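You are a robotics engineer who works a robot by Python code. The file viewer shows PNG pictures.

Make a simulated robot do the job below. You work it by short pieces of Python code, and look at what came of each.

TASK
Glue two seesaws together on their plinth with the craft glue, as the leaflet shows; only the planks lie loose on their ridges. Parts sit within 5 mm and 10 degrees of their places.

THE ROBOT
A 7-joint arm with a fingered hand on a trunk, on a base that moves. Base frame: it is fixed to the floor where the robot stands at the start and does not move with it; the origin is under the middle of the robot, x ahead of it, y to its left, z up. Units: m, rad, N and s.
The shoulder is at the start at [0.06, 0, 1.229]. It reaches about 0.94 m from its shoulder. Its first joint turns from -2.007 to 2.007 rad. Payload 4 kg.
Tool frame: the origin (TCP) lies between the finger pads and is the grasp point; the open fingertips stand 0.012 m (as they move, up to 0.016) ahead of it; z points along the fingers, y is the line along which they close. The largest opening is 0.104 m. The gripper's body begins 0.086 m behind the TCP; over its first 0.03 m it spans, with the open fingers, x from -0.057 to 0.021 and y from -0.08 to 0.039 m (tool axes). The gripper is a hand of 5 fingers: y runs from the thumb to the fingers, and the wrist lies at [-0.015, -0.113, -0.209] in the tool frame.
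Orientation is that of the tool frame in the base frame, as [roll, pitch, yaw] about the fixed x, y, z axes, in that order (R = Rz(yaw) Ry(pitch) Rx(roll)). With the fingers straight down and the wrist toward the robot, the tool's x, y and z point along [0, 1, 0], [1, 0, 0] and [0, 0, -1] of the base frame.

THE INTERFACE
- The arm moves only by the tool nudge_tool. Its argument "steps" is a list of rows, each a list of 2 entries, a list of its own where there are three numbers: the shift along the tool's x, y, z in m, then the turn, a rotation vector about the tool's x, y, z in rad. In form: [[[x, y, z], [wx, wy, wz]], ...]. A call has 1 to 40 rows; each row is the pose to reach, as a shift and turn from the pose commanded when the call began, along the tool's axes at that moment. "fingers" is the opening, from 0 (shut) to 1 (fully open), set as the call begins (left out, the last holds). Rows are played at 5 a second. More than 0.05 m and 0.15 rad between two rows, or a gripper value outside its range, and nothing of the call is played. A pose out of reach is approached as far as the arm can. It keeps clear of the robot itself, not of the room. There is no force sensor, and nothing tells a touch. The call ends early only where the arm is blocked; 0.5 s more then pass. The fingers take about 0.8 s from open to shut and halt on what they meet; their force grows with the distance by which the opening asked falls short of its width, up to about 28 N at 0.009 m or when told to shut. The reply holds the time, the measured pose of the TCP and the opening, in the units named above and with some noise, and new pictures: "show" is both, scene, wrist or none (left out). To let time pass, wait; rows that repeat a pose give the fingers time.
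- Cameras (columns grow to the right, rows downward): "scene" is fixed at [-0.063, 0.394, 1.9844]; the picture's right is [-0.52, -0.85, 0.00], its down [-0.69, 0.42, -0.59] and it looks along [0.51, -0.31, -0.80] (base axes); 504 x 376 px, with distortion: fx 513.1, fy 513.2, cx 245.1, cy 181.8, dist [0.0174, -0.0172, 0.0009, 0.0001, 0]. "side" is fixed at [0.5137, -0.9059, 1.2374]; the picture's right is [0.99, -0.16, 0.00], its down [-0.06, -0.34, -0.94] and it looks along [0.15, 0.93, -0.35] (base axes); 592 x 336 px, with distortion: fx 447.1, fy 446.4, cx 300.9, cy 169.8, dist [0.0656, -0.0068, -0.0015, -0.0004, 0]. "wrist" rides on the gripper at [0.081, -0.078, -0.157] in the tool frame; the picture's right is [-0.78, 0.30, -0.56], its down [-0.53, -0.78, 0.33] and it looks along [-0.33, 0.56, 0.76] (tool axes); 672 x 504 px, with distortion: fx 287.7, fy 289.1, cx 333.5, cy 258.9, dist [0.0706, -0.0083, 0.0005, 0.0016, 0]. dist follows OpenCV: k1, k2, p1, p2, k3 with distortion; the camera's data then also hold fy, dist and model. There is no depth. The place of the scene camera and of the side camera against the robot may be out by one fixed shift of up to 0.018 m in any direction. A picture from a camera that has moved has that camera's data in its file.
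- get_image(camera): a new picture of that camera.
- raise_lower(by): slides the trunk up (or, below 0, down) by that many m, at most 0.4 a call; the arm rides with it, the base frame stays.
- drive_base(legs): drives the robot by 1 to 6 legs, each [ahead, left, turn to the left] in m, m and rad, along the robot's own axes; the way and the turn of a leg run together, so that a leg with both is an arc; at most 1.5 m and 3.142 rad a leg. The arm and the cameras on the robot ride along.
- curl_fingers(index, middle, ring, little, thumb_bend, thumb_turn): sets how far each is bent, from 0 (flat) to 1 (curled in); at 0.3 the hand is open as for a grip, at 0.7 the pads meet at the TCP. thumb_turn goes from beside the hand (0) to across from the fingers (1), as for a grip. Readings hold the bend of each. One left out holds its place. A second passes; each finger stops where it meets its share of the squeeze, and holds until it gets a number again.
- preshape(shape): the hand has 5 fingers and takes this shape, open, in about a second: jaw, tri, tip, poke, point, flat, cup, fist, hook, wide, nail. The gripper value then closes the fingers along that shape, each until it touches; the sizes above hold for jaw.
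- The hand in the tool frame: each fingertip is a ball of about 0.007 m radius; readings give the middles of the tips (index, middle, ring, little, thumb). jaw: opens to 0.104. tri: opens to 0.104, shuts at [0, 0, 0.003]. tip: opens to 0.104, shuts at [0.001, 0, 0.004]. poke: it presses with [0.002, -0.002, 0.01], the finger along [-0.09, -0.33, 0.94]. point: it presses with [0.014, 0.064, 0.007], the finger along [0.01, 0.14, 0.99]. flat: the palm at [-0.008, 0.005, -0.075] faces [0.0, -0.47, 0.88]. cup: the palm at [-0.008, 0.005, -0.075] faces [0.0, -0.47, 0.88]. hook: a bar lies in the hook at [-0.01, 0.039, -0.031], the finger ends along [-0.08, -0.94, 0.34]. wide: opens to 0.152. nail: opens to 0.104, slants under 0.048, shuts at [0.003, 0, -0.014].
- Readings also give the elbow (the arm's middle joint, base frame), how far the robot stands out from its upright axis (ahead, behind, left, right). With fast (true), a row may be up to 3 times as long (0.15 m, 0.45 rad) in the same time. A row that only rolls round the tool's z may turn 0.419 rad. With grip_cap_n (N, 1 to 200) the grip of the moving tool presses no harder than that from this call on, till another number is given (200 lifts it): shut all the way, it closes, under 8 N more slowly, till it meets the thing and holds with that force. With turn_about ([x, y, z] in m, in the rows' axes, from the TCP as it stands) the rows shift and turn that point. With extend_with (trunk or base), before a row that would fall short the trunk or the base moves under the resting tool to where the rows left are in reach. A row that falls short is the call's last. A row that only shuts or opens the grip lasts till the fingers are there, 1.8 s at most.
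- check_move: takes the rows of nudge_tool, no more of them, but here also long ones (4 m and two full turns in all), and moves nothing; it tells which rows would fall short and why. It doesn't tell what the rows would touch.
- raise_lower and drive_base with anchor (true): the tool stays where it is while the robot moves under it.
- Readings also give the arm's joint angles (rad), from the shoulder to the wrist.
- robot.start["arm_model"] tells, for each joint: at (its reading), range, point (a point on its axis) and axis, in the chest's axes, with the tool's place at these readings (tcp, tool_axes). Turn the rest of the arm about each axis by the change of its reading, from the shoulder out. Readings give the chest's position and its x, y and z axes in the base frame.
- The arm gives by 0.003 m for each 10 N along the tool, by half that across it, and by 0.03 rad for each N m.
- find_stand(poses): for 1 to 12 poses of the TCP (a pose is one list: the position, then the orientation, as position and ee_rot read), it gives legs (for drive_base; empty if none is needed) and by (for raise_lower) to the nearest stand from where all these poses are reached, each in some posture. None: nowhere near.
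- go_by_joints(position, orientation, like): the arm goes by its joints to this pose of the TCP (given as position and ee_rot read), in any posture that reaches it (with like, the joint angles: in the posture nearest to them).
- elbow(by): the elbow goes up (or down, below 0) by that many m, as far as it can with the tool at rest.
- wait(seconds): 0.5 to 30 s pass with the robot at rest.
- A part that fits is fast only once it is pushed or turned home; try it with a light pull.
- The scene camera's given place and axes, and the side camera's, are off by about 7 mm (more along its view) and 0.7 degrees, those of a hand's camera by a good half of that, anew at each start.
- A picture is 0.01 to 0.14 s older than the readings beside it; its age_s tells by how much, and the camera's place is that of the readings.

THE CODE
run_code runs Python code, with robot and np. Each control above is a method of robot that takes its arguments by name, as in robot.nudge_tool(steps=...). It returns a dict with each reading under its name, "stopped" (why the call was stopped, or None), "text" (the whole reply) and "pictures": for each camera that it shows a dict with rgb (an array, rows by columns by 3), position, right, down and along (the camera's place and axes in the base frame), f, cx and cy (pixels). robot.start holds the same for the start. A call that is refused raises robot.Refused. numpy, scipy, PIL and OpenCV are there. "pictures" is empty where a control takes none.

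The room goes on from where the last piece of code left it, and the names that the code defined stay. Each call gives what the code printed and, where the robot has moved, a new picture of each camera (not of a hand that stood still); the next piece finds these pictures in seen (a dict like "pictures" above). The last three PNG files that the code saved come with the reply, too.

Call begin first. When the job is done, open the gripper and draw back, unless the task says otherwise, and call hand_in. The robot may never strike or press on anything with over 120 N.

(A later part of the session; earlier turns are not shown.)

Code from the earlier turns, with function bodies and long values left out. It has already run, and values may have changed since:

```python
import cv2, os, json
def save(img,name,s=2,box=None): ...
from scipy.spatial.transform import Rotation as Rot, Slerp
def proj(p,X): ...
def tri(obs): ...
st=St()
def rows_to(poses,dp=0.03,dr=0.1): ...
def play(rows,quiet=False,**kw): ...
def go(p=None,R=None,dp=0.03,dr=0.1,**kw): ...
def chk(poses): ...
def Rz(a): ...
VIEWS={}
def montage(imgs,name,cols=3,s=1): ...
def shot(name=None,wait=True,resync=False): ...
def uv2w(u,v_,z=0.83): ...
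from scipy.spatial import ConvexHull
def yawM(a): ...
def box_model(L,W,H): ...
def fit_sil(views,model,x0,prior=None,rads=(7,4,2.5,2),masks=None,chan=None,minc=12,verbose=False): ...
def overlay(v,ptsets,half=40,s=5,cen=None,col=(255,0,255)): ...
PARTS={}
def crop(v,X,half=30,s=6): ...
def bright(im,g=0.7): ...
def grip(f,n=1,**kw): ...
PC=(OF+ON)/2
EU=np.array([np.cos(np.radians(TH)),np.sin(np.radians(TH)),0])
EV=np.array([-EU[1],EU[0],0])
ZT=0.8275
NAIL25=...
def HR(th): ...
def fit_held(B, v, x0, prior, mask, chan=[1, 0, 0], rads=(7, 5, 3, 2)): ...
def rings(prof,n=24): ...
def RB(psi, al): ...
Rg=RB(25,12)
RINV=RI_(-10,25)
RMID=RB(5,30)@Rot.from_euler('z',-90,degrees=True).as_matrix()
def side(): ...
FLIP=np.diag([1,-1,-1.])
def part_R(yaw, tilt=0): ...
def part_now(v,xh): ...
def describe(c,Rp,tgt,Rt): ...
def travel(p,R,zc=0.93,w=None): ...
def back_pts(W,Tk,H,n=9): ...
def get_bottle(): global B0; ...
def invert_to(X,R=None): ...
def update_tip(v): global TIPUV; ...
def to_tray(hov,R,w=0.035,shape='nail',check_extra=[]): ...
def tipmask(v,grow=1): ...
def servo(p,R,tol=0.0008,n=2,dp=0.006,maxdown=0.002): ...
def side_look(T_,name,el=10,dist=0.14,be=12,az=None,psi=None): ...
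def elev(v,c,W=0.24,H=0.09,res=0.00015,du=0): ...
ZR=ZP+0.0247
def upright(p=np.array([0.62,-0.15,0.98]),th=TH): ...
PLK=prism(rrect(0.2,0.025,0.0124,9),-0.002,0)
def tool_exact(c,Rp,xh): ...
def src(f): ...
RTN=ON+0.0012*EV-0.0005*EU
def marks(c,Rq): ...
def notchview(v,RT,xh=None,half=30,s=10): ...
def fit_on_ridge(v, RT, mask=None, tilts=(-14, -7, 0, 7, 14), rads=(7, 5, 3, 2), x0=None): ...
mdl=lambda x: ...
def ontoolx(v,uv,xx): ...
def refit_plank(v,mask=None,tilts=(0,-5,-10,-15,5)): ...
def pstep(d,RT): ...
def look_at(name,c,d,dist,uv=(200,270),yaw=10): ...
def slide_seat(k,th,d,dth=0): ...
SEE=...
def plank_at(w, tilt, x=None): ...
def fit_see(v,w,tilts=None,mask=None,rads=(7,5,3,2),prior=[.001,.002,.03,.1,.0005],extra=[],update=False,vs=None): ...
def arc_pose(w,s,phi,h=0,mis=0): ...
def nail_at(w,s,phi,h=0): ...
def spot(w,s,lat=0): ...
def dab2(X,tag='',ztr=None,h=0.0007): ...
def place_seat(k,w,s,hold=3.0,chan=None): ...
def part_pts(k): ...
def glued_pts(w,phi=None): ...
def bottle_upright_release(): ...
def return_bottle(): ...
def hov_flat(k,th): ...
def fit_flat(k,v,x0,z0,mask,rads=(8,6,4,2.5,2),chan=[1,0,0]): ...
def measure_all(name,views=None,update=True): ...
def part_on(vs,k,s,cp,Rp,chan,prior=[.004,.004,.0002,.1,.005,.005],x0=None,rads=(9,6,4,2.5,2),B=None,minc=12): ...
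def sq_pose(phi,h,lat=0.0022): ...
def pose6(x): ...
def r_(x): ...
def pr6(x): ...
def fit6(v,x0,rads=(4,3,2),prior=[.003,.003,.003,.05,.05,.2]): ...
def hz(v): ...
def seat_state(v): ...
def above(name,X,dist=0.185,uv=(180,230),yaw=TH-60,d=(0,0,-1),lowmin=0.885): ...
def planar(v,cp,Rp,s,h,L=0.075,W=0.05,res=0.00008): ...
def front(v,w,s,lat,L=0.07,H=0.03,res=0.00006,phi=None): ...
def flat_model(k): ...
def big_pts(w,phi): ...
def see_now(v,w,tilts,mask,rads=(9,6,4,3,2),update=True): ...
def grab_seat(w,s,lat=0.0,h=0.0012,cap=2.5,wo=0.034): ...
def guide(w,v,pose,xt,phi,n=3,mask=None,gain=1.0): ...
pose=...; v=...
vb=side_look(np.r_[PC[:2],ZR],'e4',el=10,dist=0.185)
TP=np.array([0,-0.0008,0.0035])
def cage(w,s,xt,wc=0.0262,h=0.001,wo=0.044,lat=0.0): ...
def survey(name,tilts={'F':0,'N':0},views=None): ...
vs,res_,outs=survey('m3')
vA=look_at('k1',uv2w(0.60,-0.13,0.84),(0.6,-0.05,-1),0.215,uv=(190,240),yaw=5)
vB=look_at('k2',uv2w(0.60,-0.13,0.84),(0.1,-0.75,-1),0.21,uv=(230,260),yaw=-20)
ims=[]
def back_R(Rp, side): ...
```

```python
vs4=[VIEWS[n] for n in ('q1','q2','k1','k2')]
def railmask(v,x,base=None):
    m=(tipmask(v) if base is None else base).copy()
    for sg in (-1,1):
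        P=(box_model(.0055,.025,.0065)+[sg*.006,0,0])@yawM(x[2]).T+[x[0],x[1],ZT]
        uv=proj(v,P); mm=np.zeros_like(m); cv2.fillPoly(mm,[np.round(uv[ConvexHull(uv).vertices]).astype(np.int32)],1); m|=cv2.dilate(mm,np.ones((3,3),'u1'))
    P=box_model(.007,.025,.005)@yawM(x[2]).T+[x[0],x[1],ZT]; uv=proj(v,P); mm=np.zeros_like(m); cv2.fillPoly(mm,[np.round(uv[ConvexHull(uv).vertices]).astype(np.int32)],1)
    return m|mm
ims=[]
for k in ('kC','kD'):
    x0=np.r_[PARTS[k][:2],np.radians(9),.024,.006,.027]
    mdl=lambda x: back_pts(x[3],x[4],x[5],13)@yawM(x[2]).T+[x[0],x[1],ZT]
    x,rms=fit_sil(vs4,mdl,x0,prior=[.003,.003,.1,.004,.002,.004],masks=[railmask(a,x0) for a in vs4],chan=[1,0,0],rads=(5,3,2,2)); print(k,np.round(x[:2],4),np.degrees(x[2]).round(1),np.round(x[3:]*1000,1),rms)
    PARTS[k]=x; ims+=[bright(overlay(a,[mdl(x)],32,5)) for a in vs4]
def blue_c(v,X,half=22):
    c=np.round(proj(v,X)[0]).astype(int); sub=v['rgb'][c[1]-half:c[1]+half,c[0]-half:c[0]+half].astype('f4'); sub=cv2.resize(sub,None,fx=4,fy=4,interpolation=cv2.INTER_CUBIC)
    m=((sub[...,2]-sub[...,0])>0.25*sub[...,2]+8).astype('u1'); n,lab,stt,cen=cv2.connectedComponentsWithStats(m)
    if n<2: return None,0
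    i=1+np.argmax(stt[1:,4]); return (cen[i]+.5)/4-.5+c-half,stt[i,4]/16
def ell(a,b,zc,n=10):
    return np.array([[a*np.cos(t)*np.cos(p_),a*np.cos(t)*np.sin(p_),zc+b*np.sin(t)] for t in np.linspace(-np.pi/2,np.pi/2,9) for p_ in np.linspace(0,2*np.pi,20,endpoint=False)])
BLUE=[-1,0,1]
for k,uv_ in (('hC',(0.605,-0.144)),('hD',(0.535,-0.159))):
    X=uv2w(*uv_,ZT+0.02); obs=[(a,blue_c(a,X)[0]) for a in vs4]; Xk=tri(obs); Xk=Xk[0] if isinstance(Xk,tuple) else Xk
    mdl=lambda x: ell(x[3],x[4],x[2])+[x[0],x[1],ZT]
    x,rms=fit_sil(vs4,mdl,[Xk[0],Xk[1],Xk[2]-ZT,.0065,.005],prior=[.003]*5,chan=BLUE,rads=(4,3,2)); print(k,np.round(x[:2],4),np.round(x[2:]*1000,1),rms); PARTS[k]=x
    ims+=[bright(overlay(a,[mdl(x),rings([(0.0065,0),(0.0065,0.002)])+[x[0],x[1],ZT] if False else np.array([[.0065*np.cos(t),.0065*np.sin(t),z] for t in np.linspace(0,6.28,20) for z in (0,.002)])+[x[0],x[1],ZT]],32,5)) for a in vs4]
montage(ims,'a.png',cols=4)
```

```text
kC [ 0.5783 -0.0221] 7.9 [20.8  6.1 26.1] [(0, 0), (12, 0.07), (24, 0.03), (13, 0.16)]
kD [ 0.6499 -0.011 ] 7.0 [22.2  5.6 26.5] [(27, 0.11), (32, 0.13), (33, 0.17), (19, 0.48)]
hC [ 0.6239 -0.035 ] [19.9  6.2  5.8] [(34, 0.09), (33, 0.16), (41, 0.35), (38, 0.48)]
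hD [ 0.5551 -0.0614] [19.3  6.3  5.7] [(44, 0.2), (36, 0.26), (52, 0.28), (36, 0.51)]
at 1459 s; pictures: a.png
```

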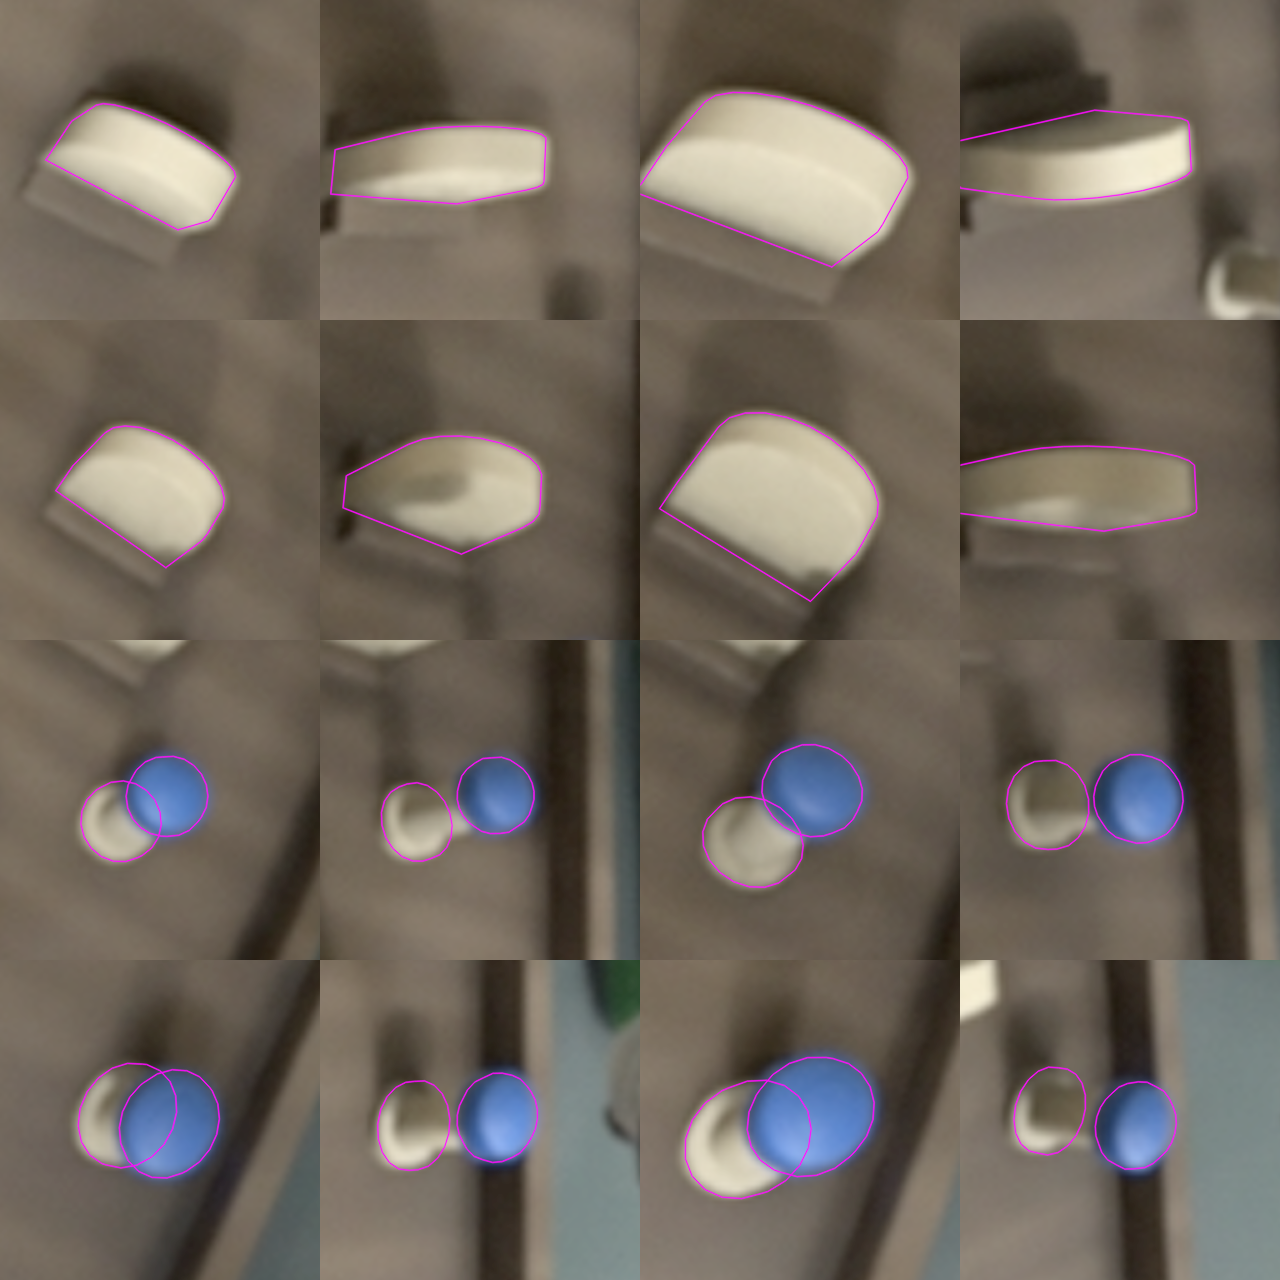

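```python
BK=back_pts(.0224,.006,.0268,13); BKH=BK[:,[1,0,2]]
def hov_back(k,h=0.055):
    x=PARTS[k]; R=HR(np.degrees(x[2])); return np.array([x[0],x[1],ZT+h])-R@TP*[1,1,0],R
def fit_back_stand(v,x0,rads=(6,4,3,2)):
    mdl=lambda x: BK@yawM(x[2]).T+[x[0],x[1],ZT]
    m=tipmask(v); 
    P=box_model(.016,.023,.003)@yawM(x0[2]).T+[x0[0],x0[1],ZT]; uv=proj(v,P); mm=np.zeros_like(m); cv2.fillPoly(mm,[np.round(uv[ConvexHull(uv).vertices]).astype(np.int32)],1)
    x,rms=fit_sil([v],mdl,x0[:3],prior=[.003,.003,.03],masks=m|mm,chan=[1,0,0],rads=rads); return x,rms,mdl(x)
def pick_back(k,hg=0.017,cap=3,lift=0.03):
    v=shot(wait=False,resync=True); x0=PARTS[k][:3].copy()
    xf,rms,M=fit_back_stand(v,x0); print(k,'seen',np.round((xf[:2]-x0[:2])*1000,1),np.degrees(xf[2]).round(1),rms); assert np.linalg.norm(xf[:2]-x0[:2])<0.005 and rms[0][0]>12
    ims=[bright(overlay(v,[M],40,5))]; R=HR(np.degrees(xf[2])); pg=np.array([xf[0],xf[1],ZT+hg])-R@TP
    go(pg+[0,0,0.014],R,dp=0.012,quiet=True); v=shot(wait=False); err=v['p']-st.p
    go(pg-0.6*err,R,dp=0.006,quiet=True); v=shot(wait=False)
    xa,rms,M=fit_back_stand(v,xf,(4,3,2)); ims.append(bright(overlay(v,[M],40,5))); ca=v['R'].T@(np.r_[xa[:2],ZT]-v['p']); print('open: base in tool',np.round(ca*1000,1),rms)
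    r=grip(0,grip_cap_n=cap); v=shot(wait=False); t=v['tips']; cb=v['R'].T@(np.r_[xa[:2],ZT]-v['p']); print('closed w',r['gripper_width'],'tips',np.round(t[[0,4]].ravel()*1000,1),'base z',round(cb[2]*1000,1)); ims.append(bright(crop(v,v['p']+v['R']@[0,0,0.008],40,5)))
    go(st.p+[0,0,lift],dp=0.007,quiet=True); v=shot(wait=False,resync=True); t=v['tips']
    x0=[ca[0],(t[0,1]+t[4,1])/2,(ca[2]+cb[2])/2,0,0,0]
    xh,rms,M=fit_held(BKH,v,x0,[.001,.002,.0005,.06,.03,.06],tipmask(v,0),chan=[1,0,0],rads=(5,3,2)); print('held t',v['clock'],np.round(xh[:3]*1000,1),np.round(np.degrees(xh[3:]),1),rms,'tips',np.round(t[[0,4]].ravel()*1000,1)); st.xh=xh
    return ims+[bright(overlay(v,[M],40,5))]
for k in ('kC','kD'): PARTS[k][2]=np.radians(9)
p,R=hov_back('kD'); travel(p,R,zc=0.92,w=0.024); assert st.ok
ims=pick_back('kD',lift=0.012); montage(ims,'a.png',cols=2); s_=side(); save(crop(s_,st.p,30,14),'b.png',1)
```

```text
kD seen [-1.2  0.4] 8.8 [(35, 0.11)]
open: base in tool [-0.6 -0.2 19.8] [(35, 0.13)]
closed w 0.0034 tips [  2.    7.5   4.1  -0.1 -10.1   3.1] base z 19.5
held t 1467.3 [-0.7 -1.8 19.6] [ 4.4  0.1 -5.5] [(27, 0.21)] tips [  2.    7.5   4.1  -0.1 -10.1   3.1]
at 1467 s; pictures: scene, wrist, side, a.png, b.png
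```

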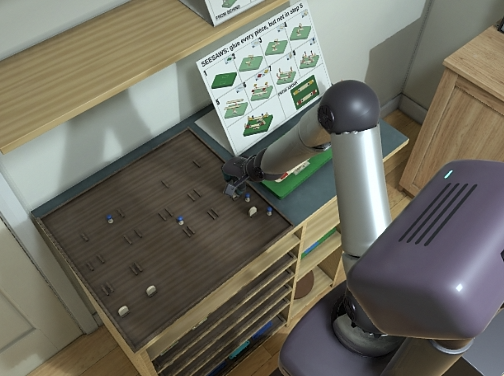

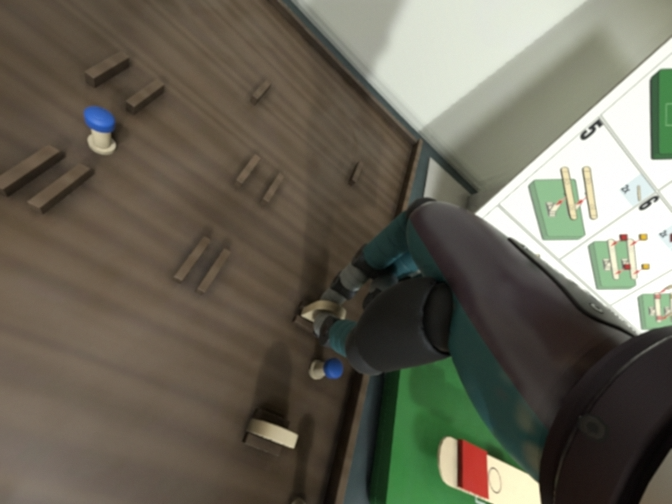

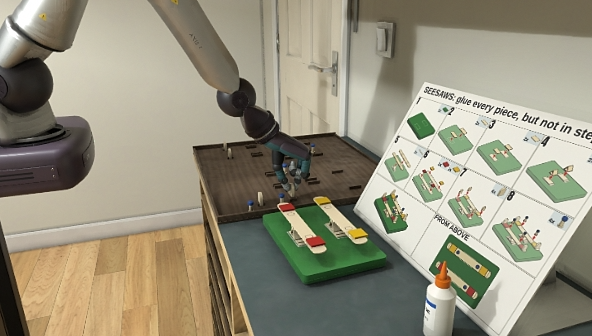

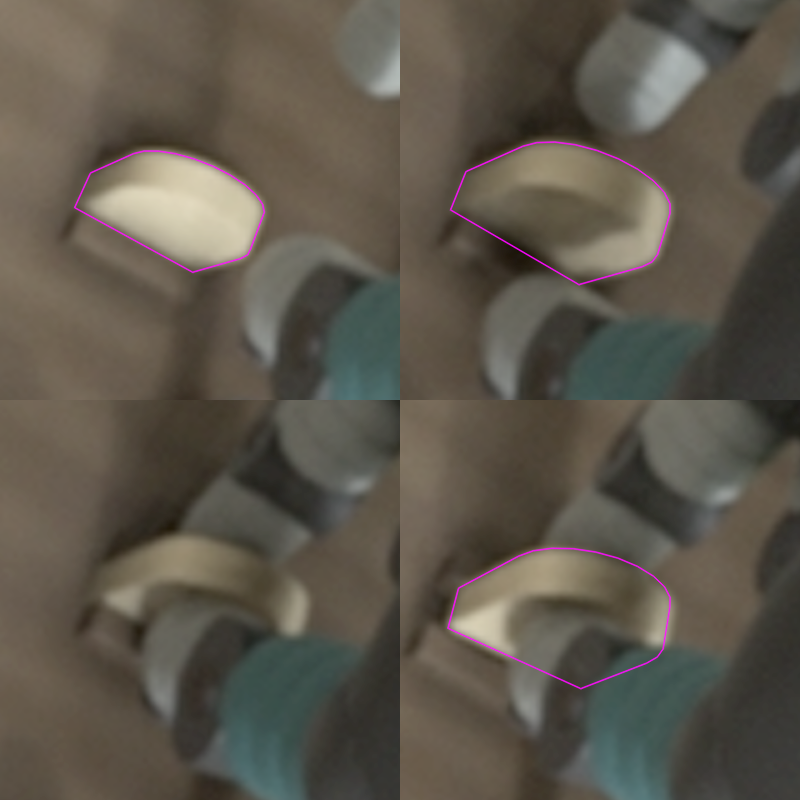

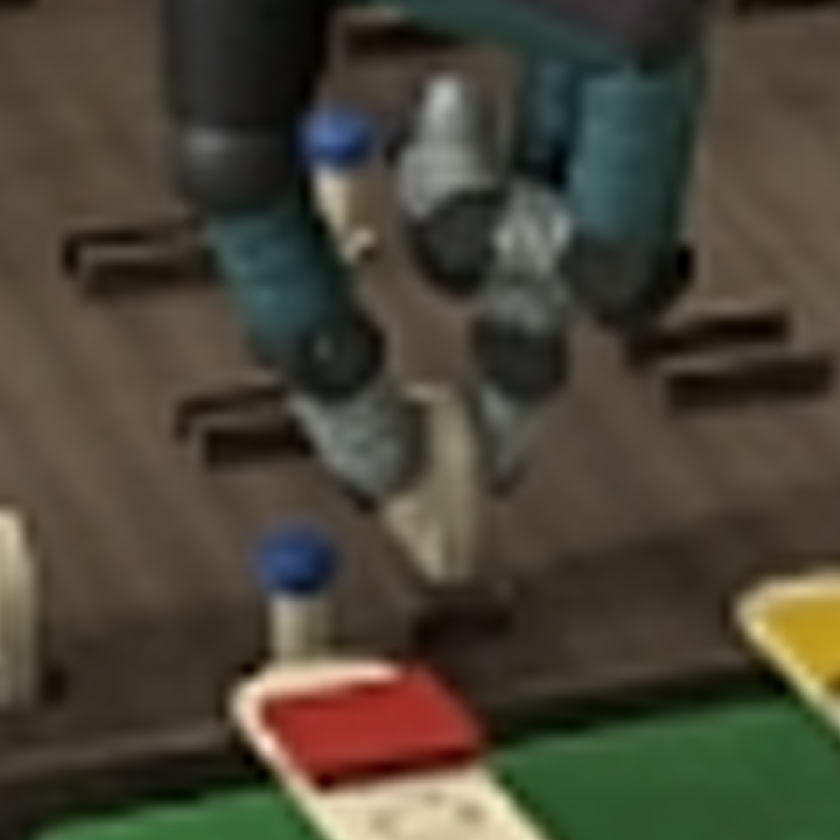

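```python
def refit_back(v,prior=[.0007,.001,.0003,.06,.04,.06],rads=(4,3,2),chan=[1,0,0],extra=None):
    m=tipmask(v,0) if extra is None else tipmask(v,0)|extra
    xh,rms,M=fit_held(BKH,v,st.xh,prior,m,chan=chan,rads=rads); print('in hand',np.round(xh[:3]*1000,1),np.round(np.degrees(xh[3:]),1),rms,'tips',np.round(v['tips'][[0,4]].ravel()*1000,1)); return xh,rms,M
c=uv2w(0.685,-0.09,ZT); pt,Rt=tool_exact(c,part_R(10),st.xh)
go(st.p+[0,0,0.008],quiet=True); go(pt+[0,0,0.018],Rt,dp=0.015,quiet=True); go(pt+[0,0,0.004],Rt,dp=0.007,quiet=True); v=shot(); err=v['p']-st.p
xh,rms,M=refit_back(v); ims=[bright(overlay(v,[M],40,5))]; st.xh=xh; pt,Rt=tool_exact(c,part_R(10),st.xh)
go(pt-[0,0,0.0006]-0.6*err,Rt,dp=0.002,quiet=True); v=shot(); print('z err',(v['p']-st.p)*1000,(v['p']-pt)*1000)
xh,rms,M=refit_back(v); ims.append(bright(overlay(v,[M],40,5))); cc,Rq=part_now(v,xh); print(describe(cc,Rq,c,part_R(10)))
montage(ims,'a.png',cols=2)
```

```text
in hand [-0.7 -2.  19.6] [ 4.3 -0.3 -5.5] [(27, 0.19)] tips [  2.    7.5   4.1   0.6 -11.    2.1]
z err [1.3865 0.7893 0.2321] [ 1.1874  1.0742 -0.8521]
in hand [-1.  -1.8 19.6] [ 4.7 -0.7 -5.4] [(27, 0.32)] tips [  2.    7.5   4.1   0.6 -11.    2.1]
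off(along,across,up) mm [ 0.5 -1.5 -0.8] rot(roll,pitch,yaw) [ 0.5  0.7 -0.1]
at 1472 s; pictures: scene, wrist, side, a.png
```

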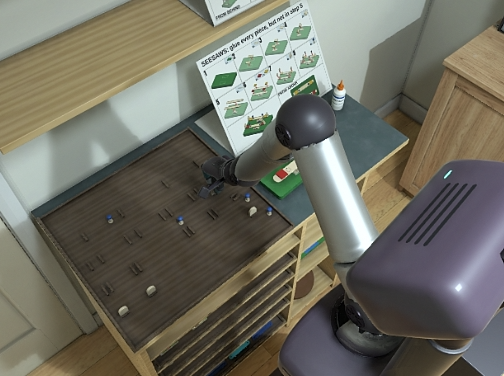

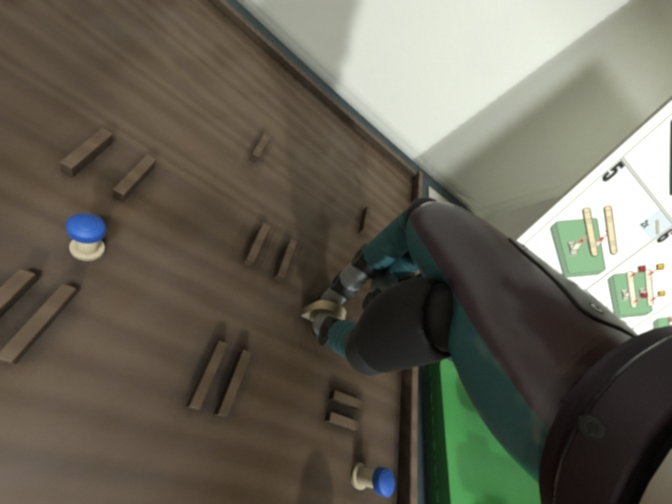

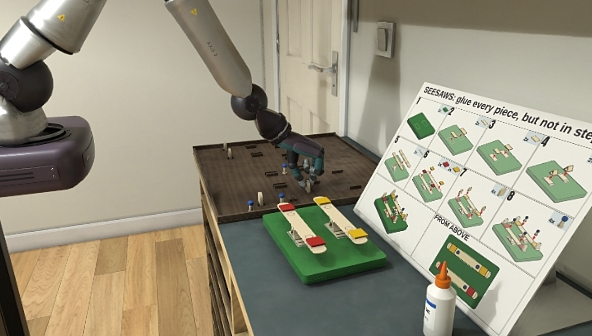

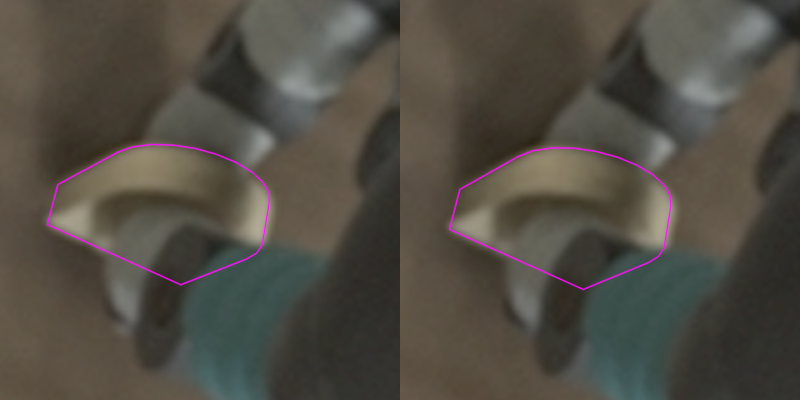

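```python
grip(0.011/0.104); grip(0.024/0.104); v=shot()
xs,rms,M=fit_back_stand(v,np.r_[cc[:2],np.radians(10)],(4,3,2)); print((xs[:2]-cc[:2])*1000,np.degrees(xs[2]),rms); ims=[bright(overlay(v,[M],40,5))]
go(st.p+[0,0,0.035],dp=0.008,quiet=True); v=shot(); xs,rms,M=fit_back_stand(v,xs,(4,3,2)); print(xs[:2],np.degrees(xs[2]),rms); ims.append(bright(overlay(v,[M],40,5))); PARTS['kD'][:3]=xs
montage(ims,'a.png',cols=2)
im=get_bottle()
```

```text
[0.0432 0.2543] 7.502804956853667 [(25, 0.12)]
[0.692  0.0286] 7.566260553244885 [(22, 0.05)]
every row is in reach
t 1481.8 pos [ 0.6664 -0.5214  0.9799] err mm [ 1.9 -1.1  0.2] rot 0.0038 w 0.0221
bottle [ 0.7792 -0.4623  0.8223] [-0.0038  0.0022 -0.0002] 0.2854977799248175
w 0.0298 prior tip [ 0.0573 -0.002  -0.0112] fit (array([ 0.0576, -0.0012, -0.0129]), array([ 0.9728, -0.0105, -0.2314]), 0.18022416687844967)
at 1492 s; pictures: scene, wrist, side, a.png
```

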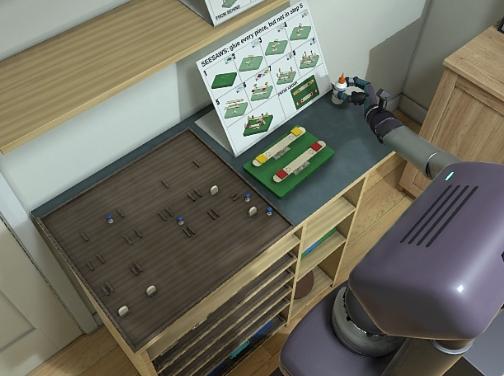

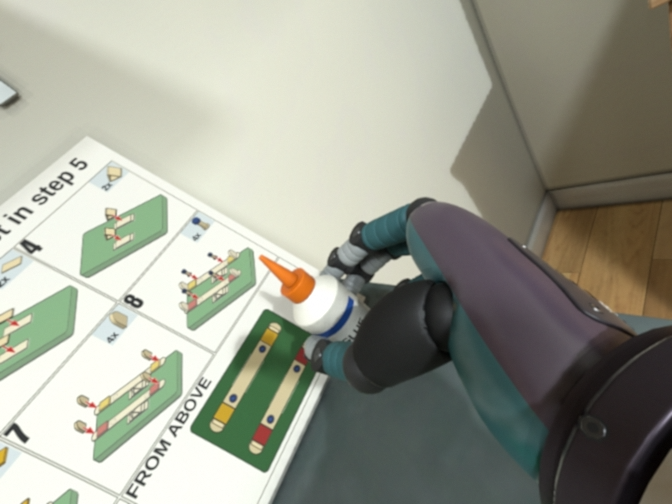

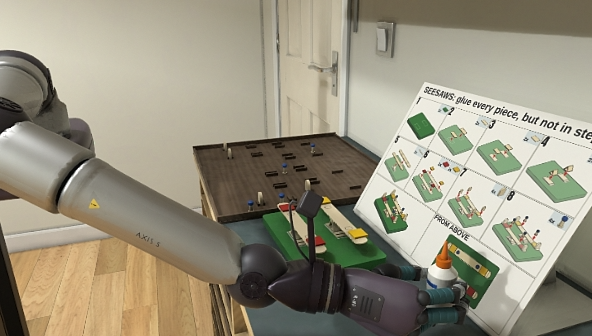

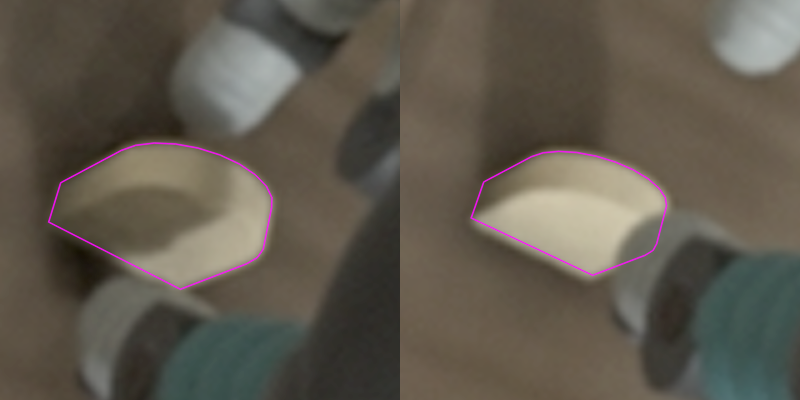

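```python
for w in 'FN': SEE[w]['x'][3]=0
SEE['F']['x'][:3]=[0.0003,0.0,np.radians(-0.8)]; SEE['N']['x'][:3]=[-0.001,0.0008,0]
X1=spot('F',.0888)
c_=chk([(st.p+[-0.02,0,0.05],Rg),(np.array([0.67,-0.36,1.02]),RB(15,20)),(np.array([0.645,-0.26,1.02]),RMID)]+[(X1+[0,0,h]-RINV@st.tip,RINV) for h in (0.07,0,0.02)]); assert c_.startswith('every'),c_
v=invert_to(X1); update_tip(v)
def hover_tip(X,h=0.008):
    go(X+[0,0,h]-st.R@st.tip,dp=0.006,quiet=True); v=shot(); update_tip(v); return v
def tipview(v,w,X):
    tw=v['p']+v['R']@st.tip; c,Rq=plank_at(w,np.degrees(SEE[w]['x'][3])); print('tip-X',np.round([(tw-X)@EV*1e3,(tw-X)@EU*1e3,(tw-X)[2]*1e3],1))
    return overlay(v,[PLK@Rq.T+c]+glued_pts(w,np.degrees(SEE[w]['x'][3]))+marks(c,Rq)+[tw[None],np.r_[tw[:2],X[2]][None]],45,8,cen=proj(v,X)[0])
v=hover_tip(X1); save(tipview(v,'F',X1),'a.png',1)
```

```text
t 1499.7 pos [ 0.7257 -0.114   0.9881] err mm [-0.9 -0.2  2.2] rot 0.005 w 0.0311
[0.908, 0.698, 0.367, 1.869, -1.356, -0.771, -0.744] [0.314, -0.1696, 1.3682]
tip-X [-0.6  1.9  8.4]
at 1503 s; pictures: scene, wrist, side, a.png
```

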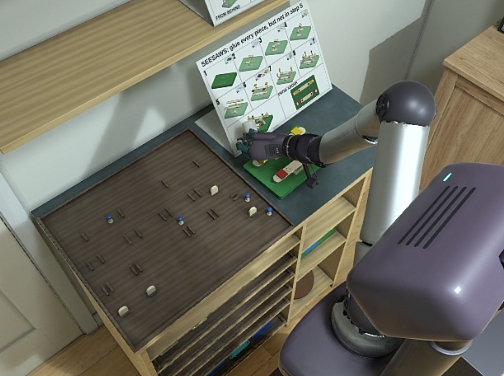

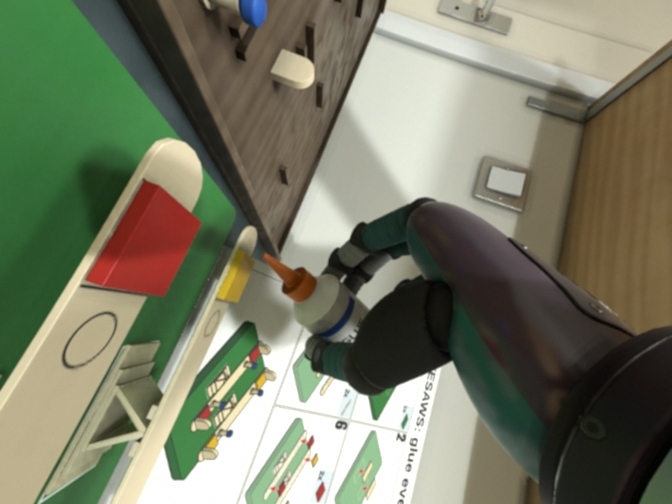

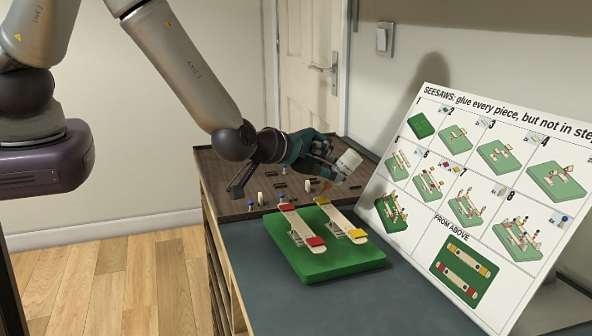

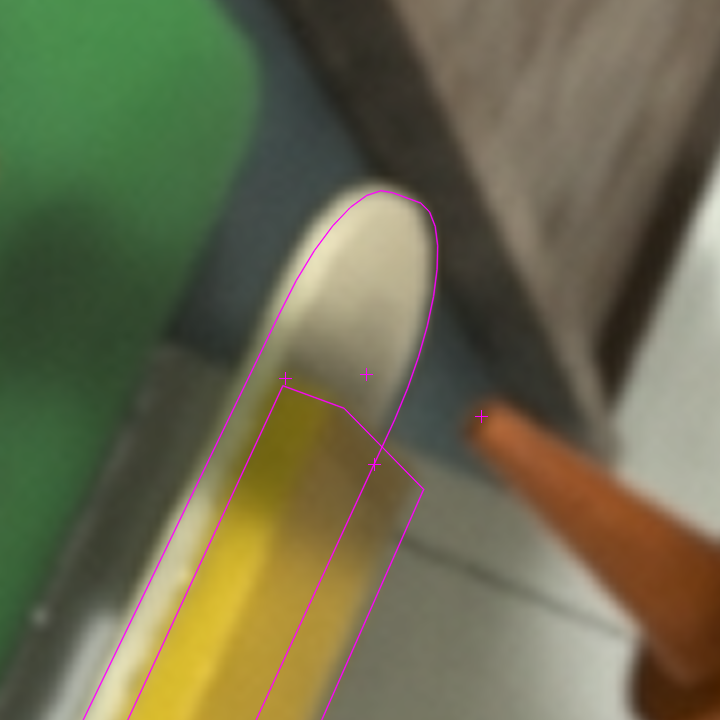

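```python
i1,va=dab2(X1+0.0008*EV,'kFL',h=0.0005); montage(i1,'a.png',cols=3)
```

```text
dab kFL 1504.4 off mm [-0.6 -0.4  0.8]
at 1505 s; pictures: scene, wrist, side, a.png
```

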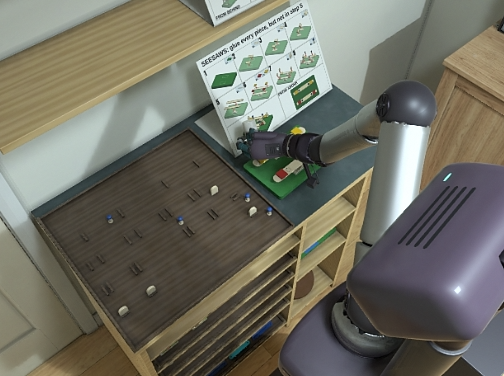

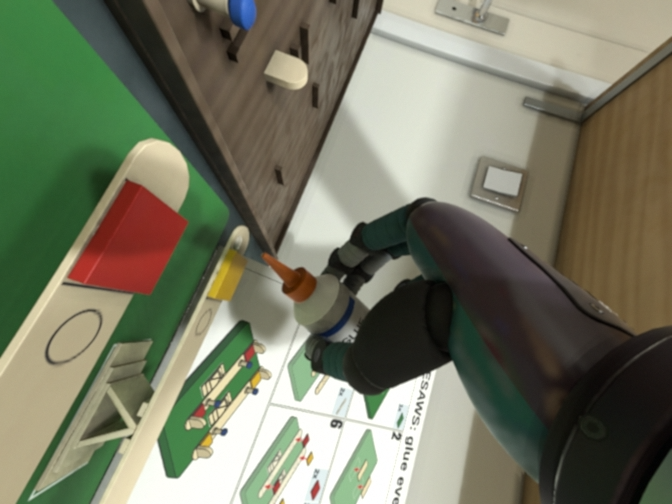

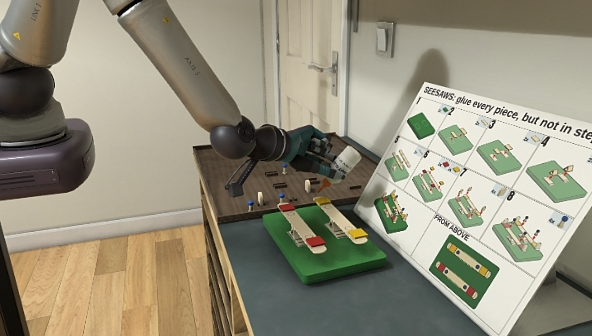

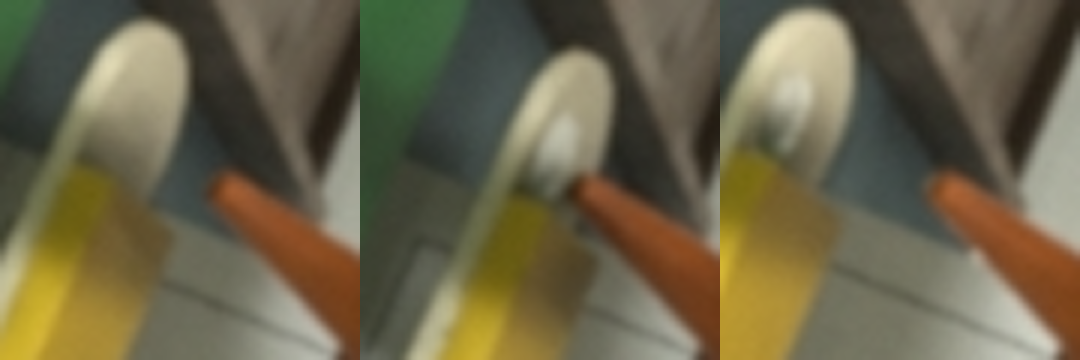

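```python
imb=return_bottle()
p,R=hov_back('kD'); r=to_tray(p,R,w=0.024,shape='tip'); assert st.ok
i0=pick_back('kD',lift=0.02); assert st.last['gripper_width']<0.009
st.xh[5]=0.5*(st.xh[5]+np.radians(-3.5))
def back_pose(w,s,phi,h=0,lat=0):
    X,Rq=arc_pose(w,s,phi,h); return tool_exact(X+lat*EU,Rq@Rz(-90),st.xh)
def carry_back(w,s,phi,h=0.014):
    p,R=back_pose(w,s,phi,h); zc=max(0.935,p[2]+0.02)
    path=[(np.r_[st.p[:2],zc-0.02],st.R),(np.r_[p[:2],zc],R)]; c_=chk(path+[(p,R)]); assert c_.startswith('every'),c_
    rows=rows_to(path,0.04,0.14); sp,sR=st.p,st.R; st.p,st.R=path[-1]; rows+=rows_to([(p,R)],0.015); st.p,st.R=sp,sR
    play(rows,quiet=True); assert st.ok; return shot(resync=True)
v=carry_back('F',.0876,0); print(v['clock'])
c,Rq=part_now(v,st.xh); cp,Rp=plank_at('F',0)
save(np.hstack([crop(v,c,50,6),overlay(v,[BKH@Rq.T+c,PLK@Rp.T+cp]+glued_pts('F',0),50,6,cen=proj(v,c)[0])]),'a.png',1); montage(i0,'b.png',cols=4)
```

```text
base [ 0.7822 -0.4645  0.8342] axis [-0.0395 -0.0012  0.9992] e 0.21253424744345928
bottle at [ 0.7807 -0.4631  0.8223] [-0.0008 -0.0001  1.    ] 0.3029603920370221 t 1516.6
kD seen [-0.3  1.4] 4.3 [(25, 0.1)]
open: base in tool [ 0.1 -0.8 21. ] [(37, 0.11)]
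closed w 0.0025 tips [  0.8   7.8   4.4  -0.8 -10.3   3.1] base z 20.7
held t 1529.3 [-0.2 -1.7 20.8] [ 6.1  0.6 -2.3] [(27, 0.13)] tips [  0.8   7.8   4.4  -0.8 -10.3   3.1]
1533.5
at 1534 s; pictures: scene, wrist, side, a.png, b.png
```

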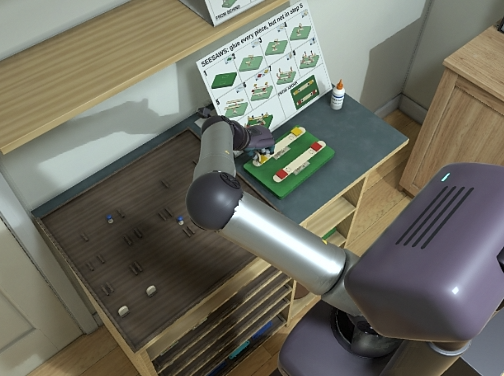

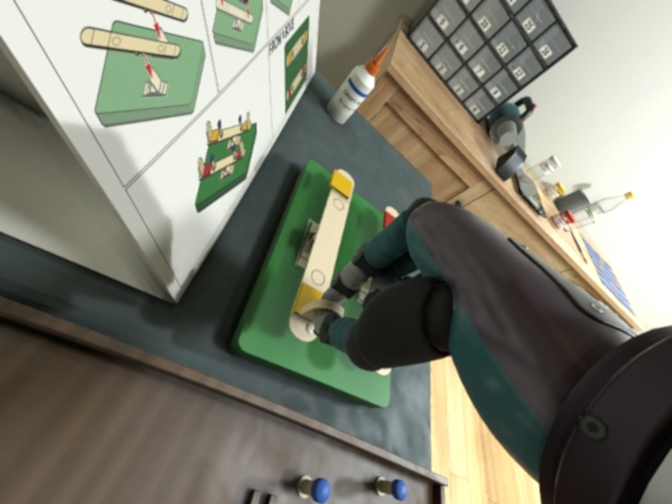

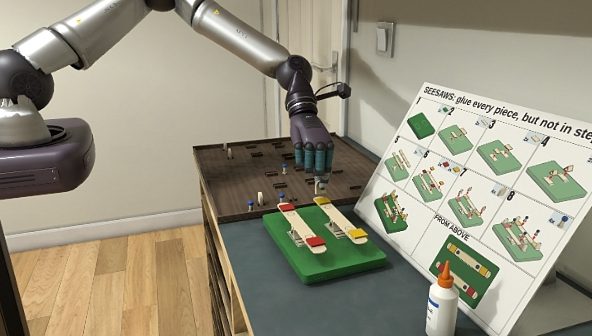

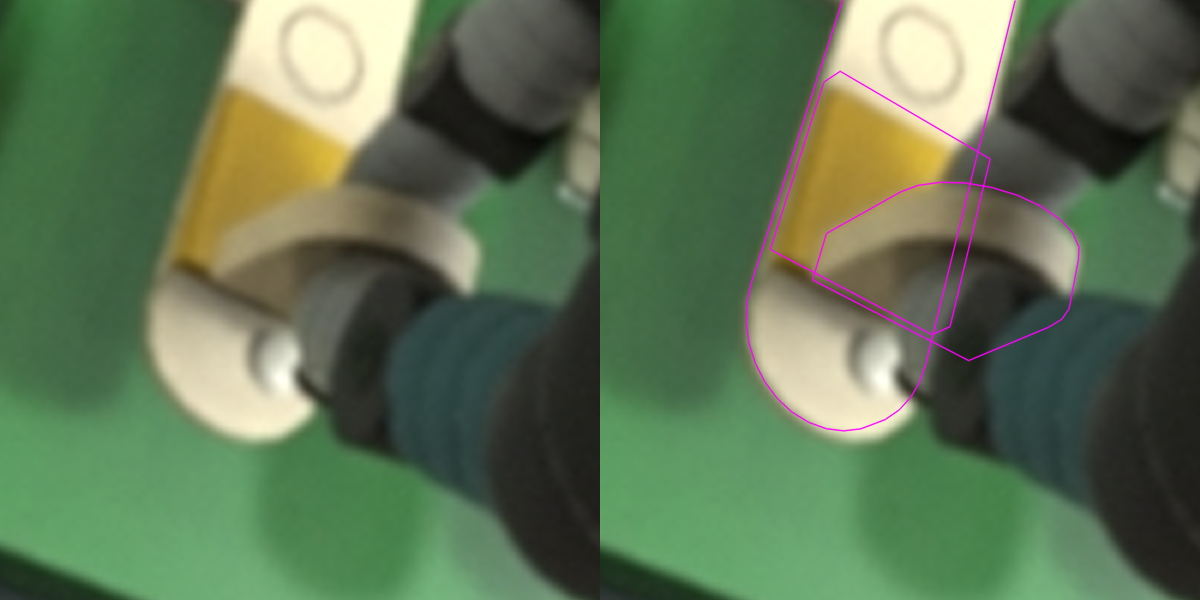

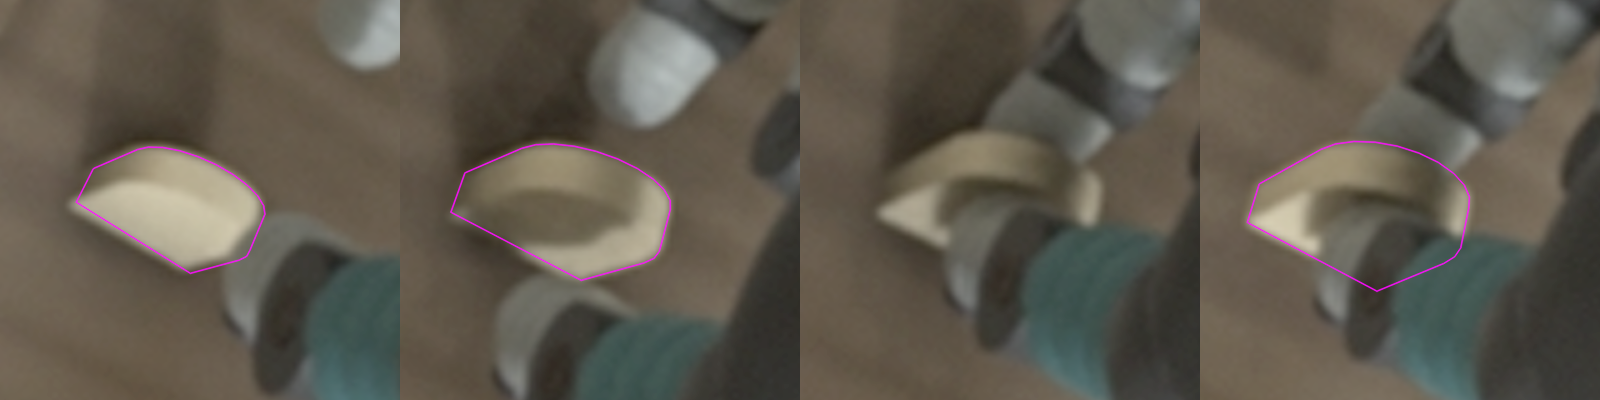

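```python
def rel_part(v,w,s,phi,B,tprior=0.01,rot=-90,label='back',rads=(7,5,3,2)):
    c,Rq=part_now(v,st.xh); v['mask']=tipmask(v); SEE[w]['x'][4]=0
    x,(cp,Rp)=fit_see(v,w,tilts=(phi,),extra=[B@Rq.T+c]+big_pts(w,phi),prior=[.002,.002,.02,tprior,.0004],rads=rads)
    d=Rp.T@(c-cp)-[s,0,0]; a=np.degrees(Rot.from_matrix(Rp.T@Rq@Rz(-rot)).as_rotvec())
    print('   %s t %.0f: along %.1f across %.1f up %.1f | roll %.1f pitch %.1f yaw %.1f'%(label,v['clock'],d[0]*1e3,-d[1]*1e3,d[2]*1e3,*a))
    im=overlay(v,[B@Rq.T+c,PLK@Rp.T+cp]+marks(cp,Rp),50,5,cen=proj(v,c)[0])
    return x,d,Rp,im
def nudge_to(d,Rp,want,gain=0.85):
    e=np.array(want)-d; e[:2]*=gain; go(st.p+Rp@e,dp=0.004,quiet=True); return shot(wait=False)
S=.0876; ims=[]
x,d,Rp,im=rel_part(v,'F',S,0,BKH); ims.append(im)
v=nudge_to(d,Rp,[0.001,0,0.0065]); x,d,Rp,im=rel_part(v,'F',S,0,BKH); ims.append(im)
v=nudge_to(d,Rp,[0.001,0,0.0025]); x,d,Rp,im=rel_part(v,'F',S,0,BKH,tprior=0.02); ims.append(im)
montage(ims,'a.png',cols=3)
```

```text
F along 0.8 across -0.6 yaw -0.8 tilt 0.1 up 0.0 [(82, 0.09)]
   back t 1534: along 0.1 across 1.2 up 12.9 | roll 0.5 pitch 0.1 yaw 0.2
F along 0.1 across -0.0 yaw -1.1 tilt 0.1 up -0.0 [(78, 0.12)]
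   back t 1534: along 1.1 across 0.1 up 7.4 | roll 0.5 pitch 0.1 yaw 0.5
F along 2.1 across -0.1 yaw -1.9 tilt -0.0 up -0.0 [(79, 0.13)]
   back t 1535: along -1.3 across -2.2 up 1.8 | roll 0.5 pitch -0.0 yaw 1.2
at 1535 s; pictures: scene, wrist, side, a.png
```

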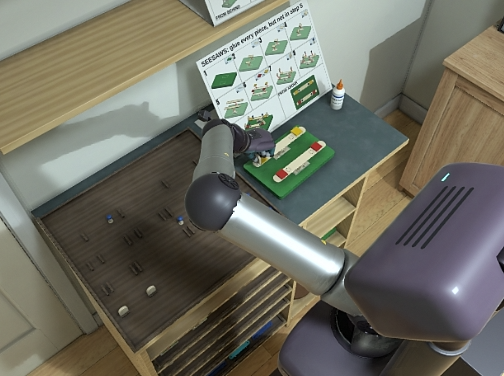

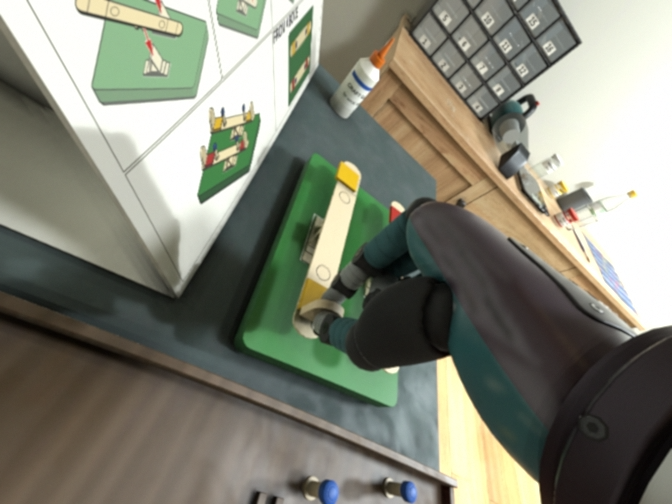

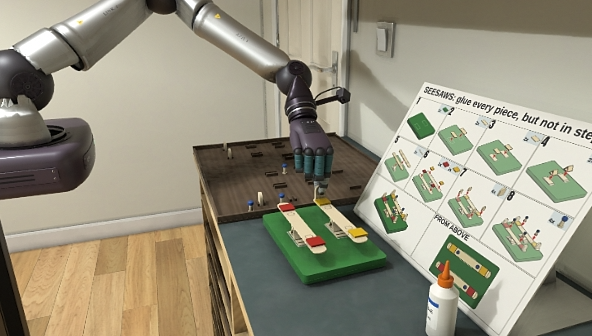

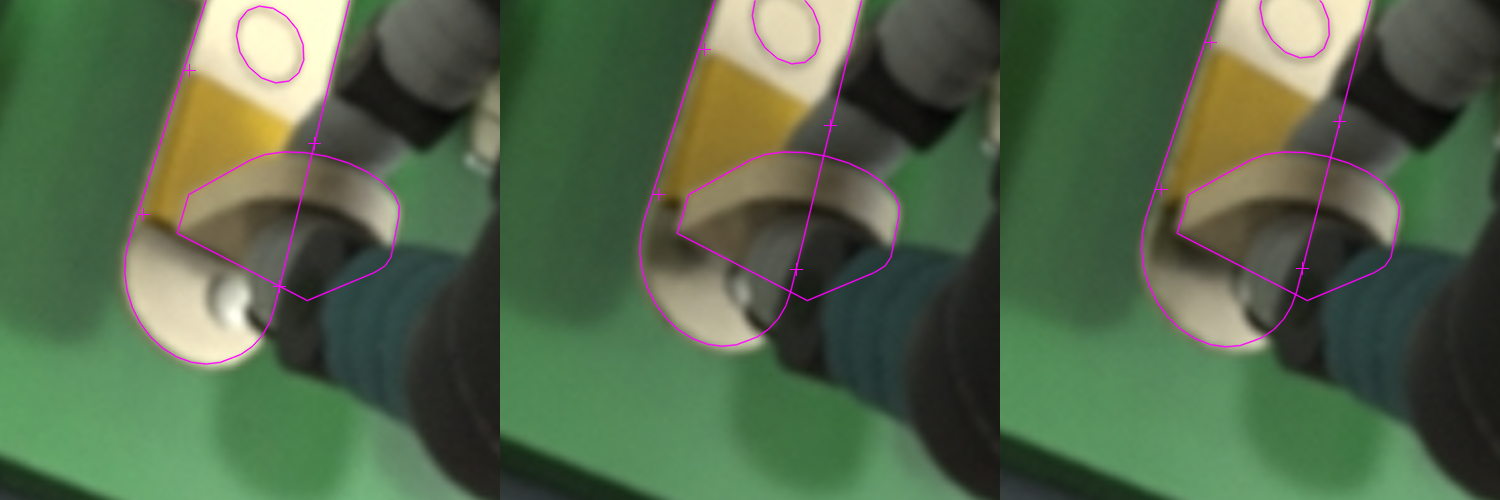

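```python
def rel_tilt(v,w,s,phi,B,rot=-90,label='back',rads=(7,5,3,2),ext=None):
    c,Rq=part_now(v,st.xh); v['mask']=tipmask(v); SEE[w]['x'][4]=0
    x,(cp,Rp)=fit_see(v,w,tilts=(phi,),extra=[B@Rq.T+c]+big_pts(w,phi),prior=[.0004,.0006,.004,.1,.0004],rads=rads)
    d=Rp.T@(c-cp)-[s,0,0]; a=np.degrees(Rot.from_matrix(Rp.T@Rq@Rz(-rot)).as_rotvec())
    print('   %s t %.0f: along %.1f across %.1f up %.1f | roll %.1f pitch %.1f yaw %.1f'%(label,v['clock'],d[0]*1e3,-d[1]*1e3,d[2]*1e3,*a))
    im=overlay(v,[B@Rq.T+c,PLK@Rp.T+cp]+marks(cp,Rp),50,5,cen=proj(v,c)[0])
    return x,d,Rp,im
SEE['F']['x'][:3]=[0.0005,-0.0003,np.radians(-0.9)]
x,d,Rp,im=rel_tilt(v,'F',S,-2,BKH)
c,Rq=part_now(v,st.xh); print('base z above level plank top',(c[2]-ZR-0.002)*1000)
s_=side(); save(crop(s_,c,22,24),'b.png',1); save(np.hstack([crop(v,c,30,12),overlay(v,[BKH@Rq.T+c]+glued_pts('F',np.degrees(x[3])),30,12,cen=proj(v,c)[0])]),'a.png',1)
```

```text
F along 0.6 across -0.1 yaw -0.9 tilt -2.0 up -0.1 [(82, 0.17)]
   back t 1535: along 0.1 across -0.7 up 4.8 | roll 0.5 pitch -2.0 yaw 0.2
base z above level plank top 1.6966354965709547
at 1535 s; pictures: b.png, a.png
```

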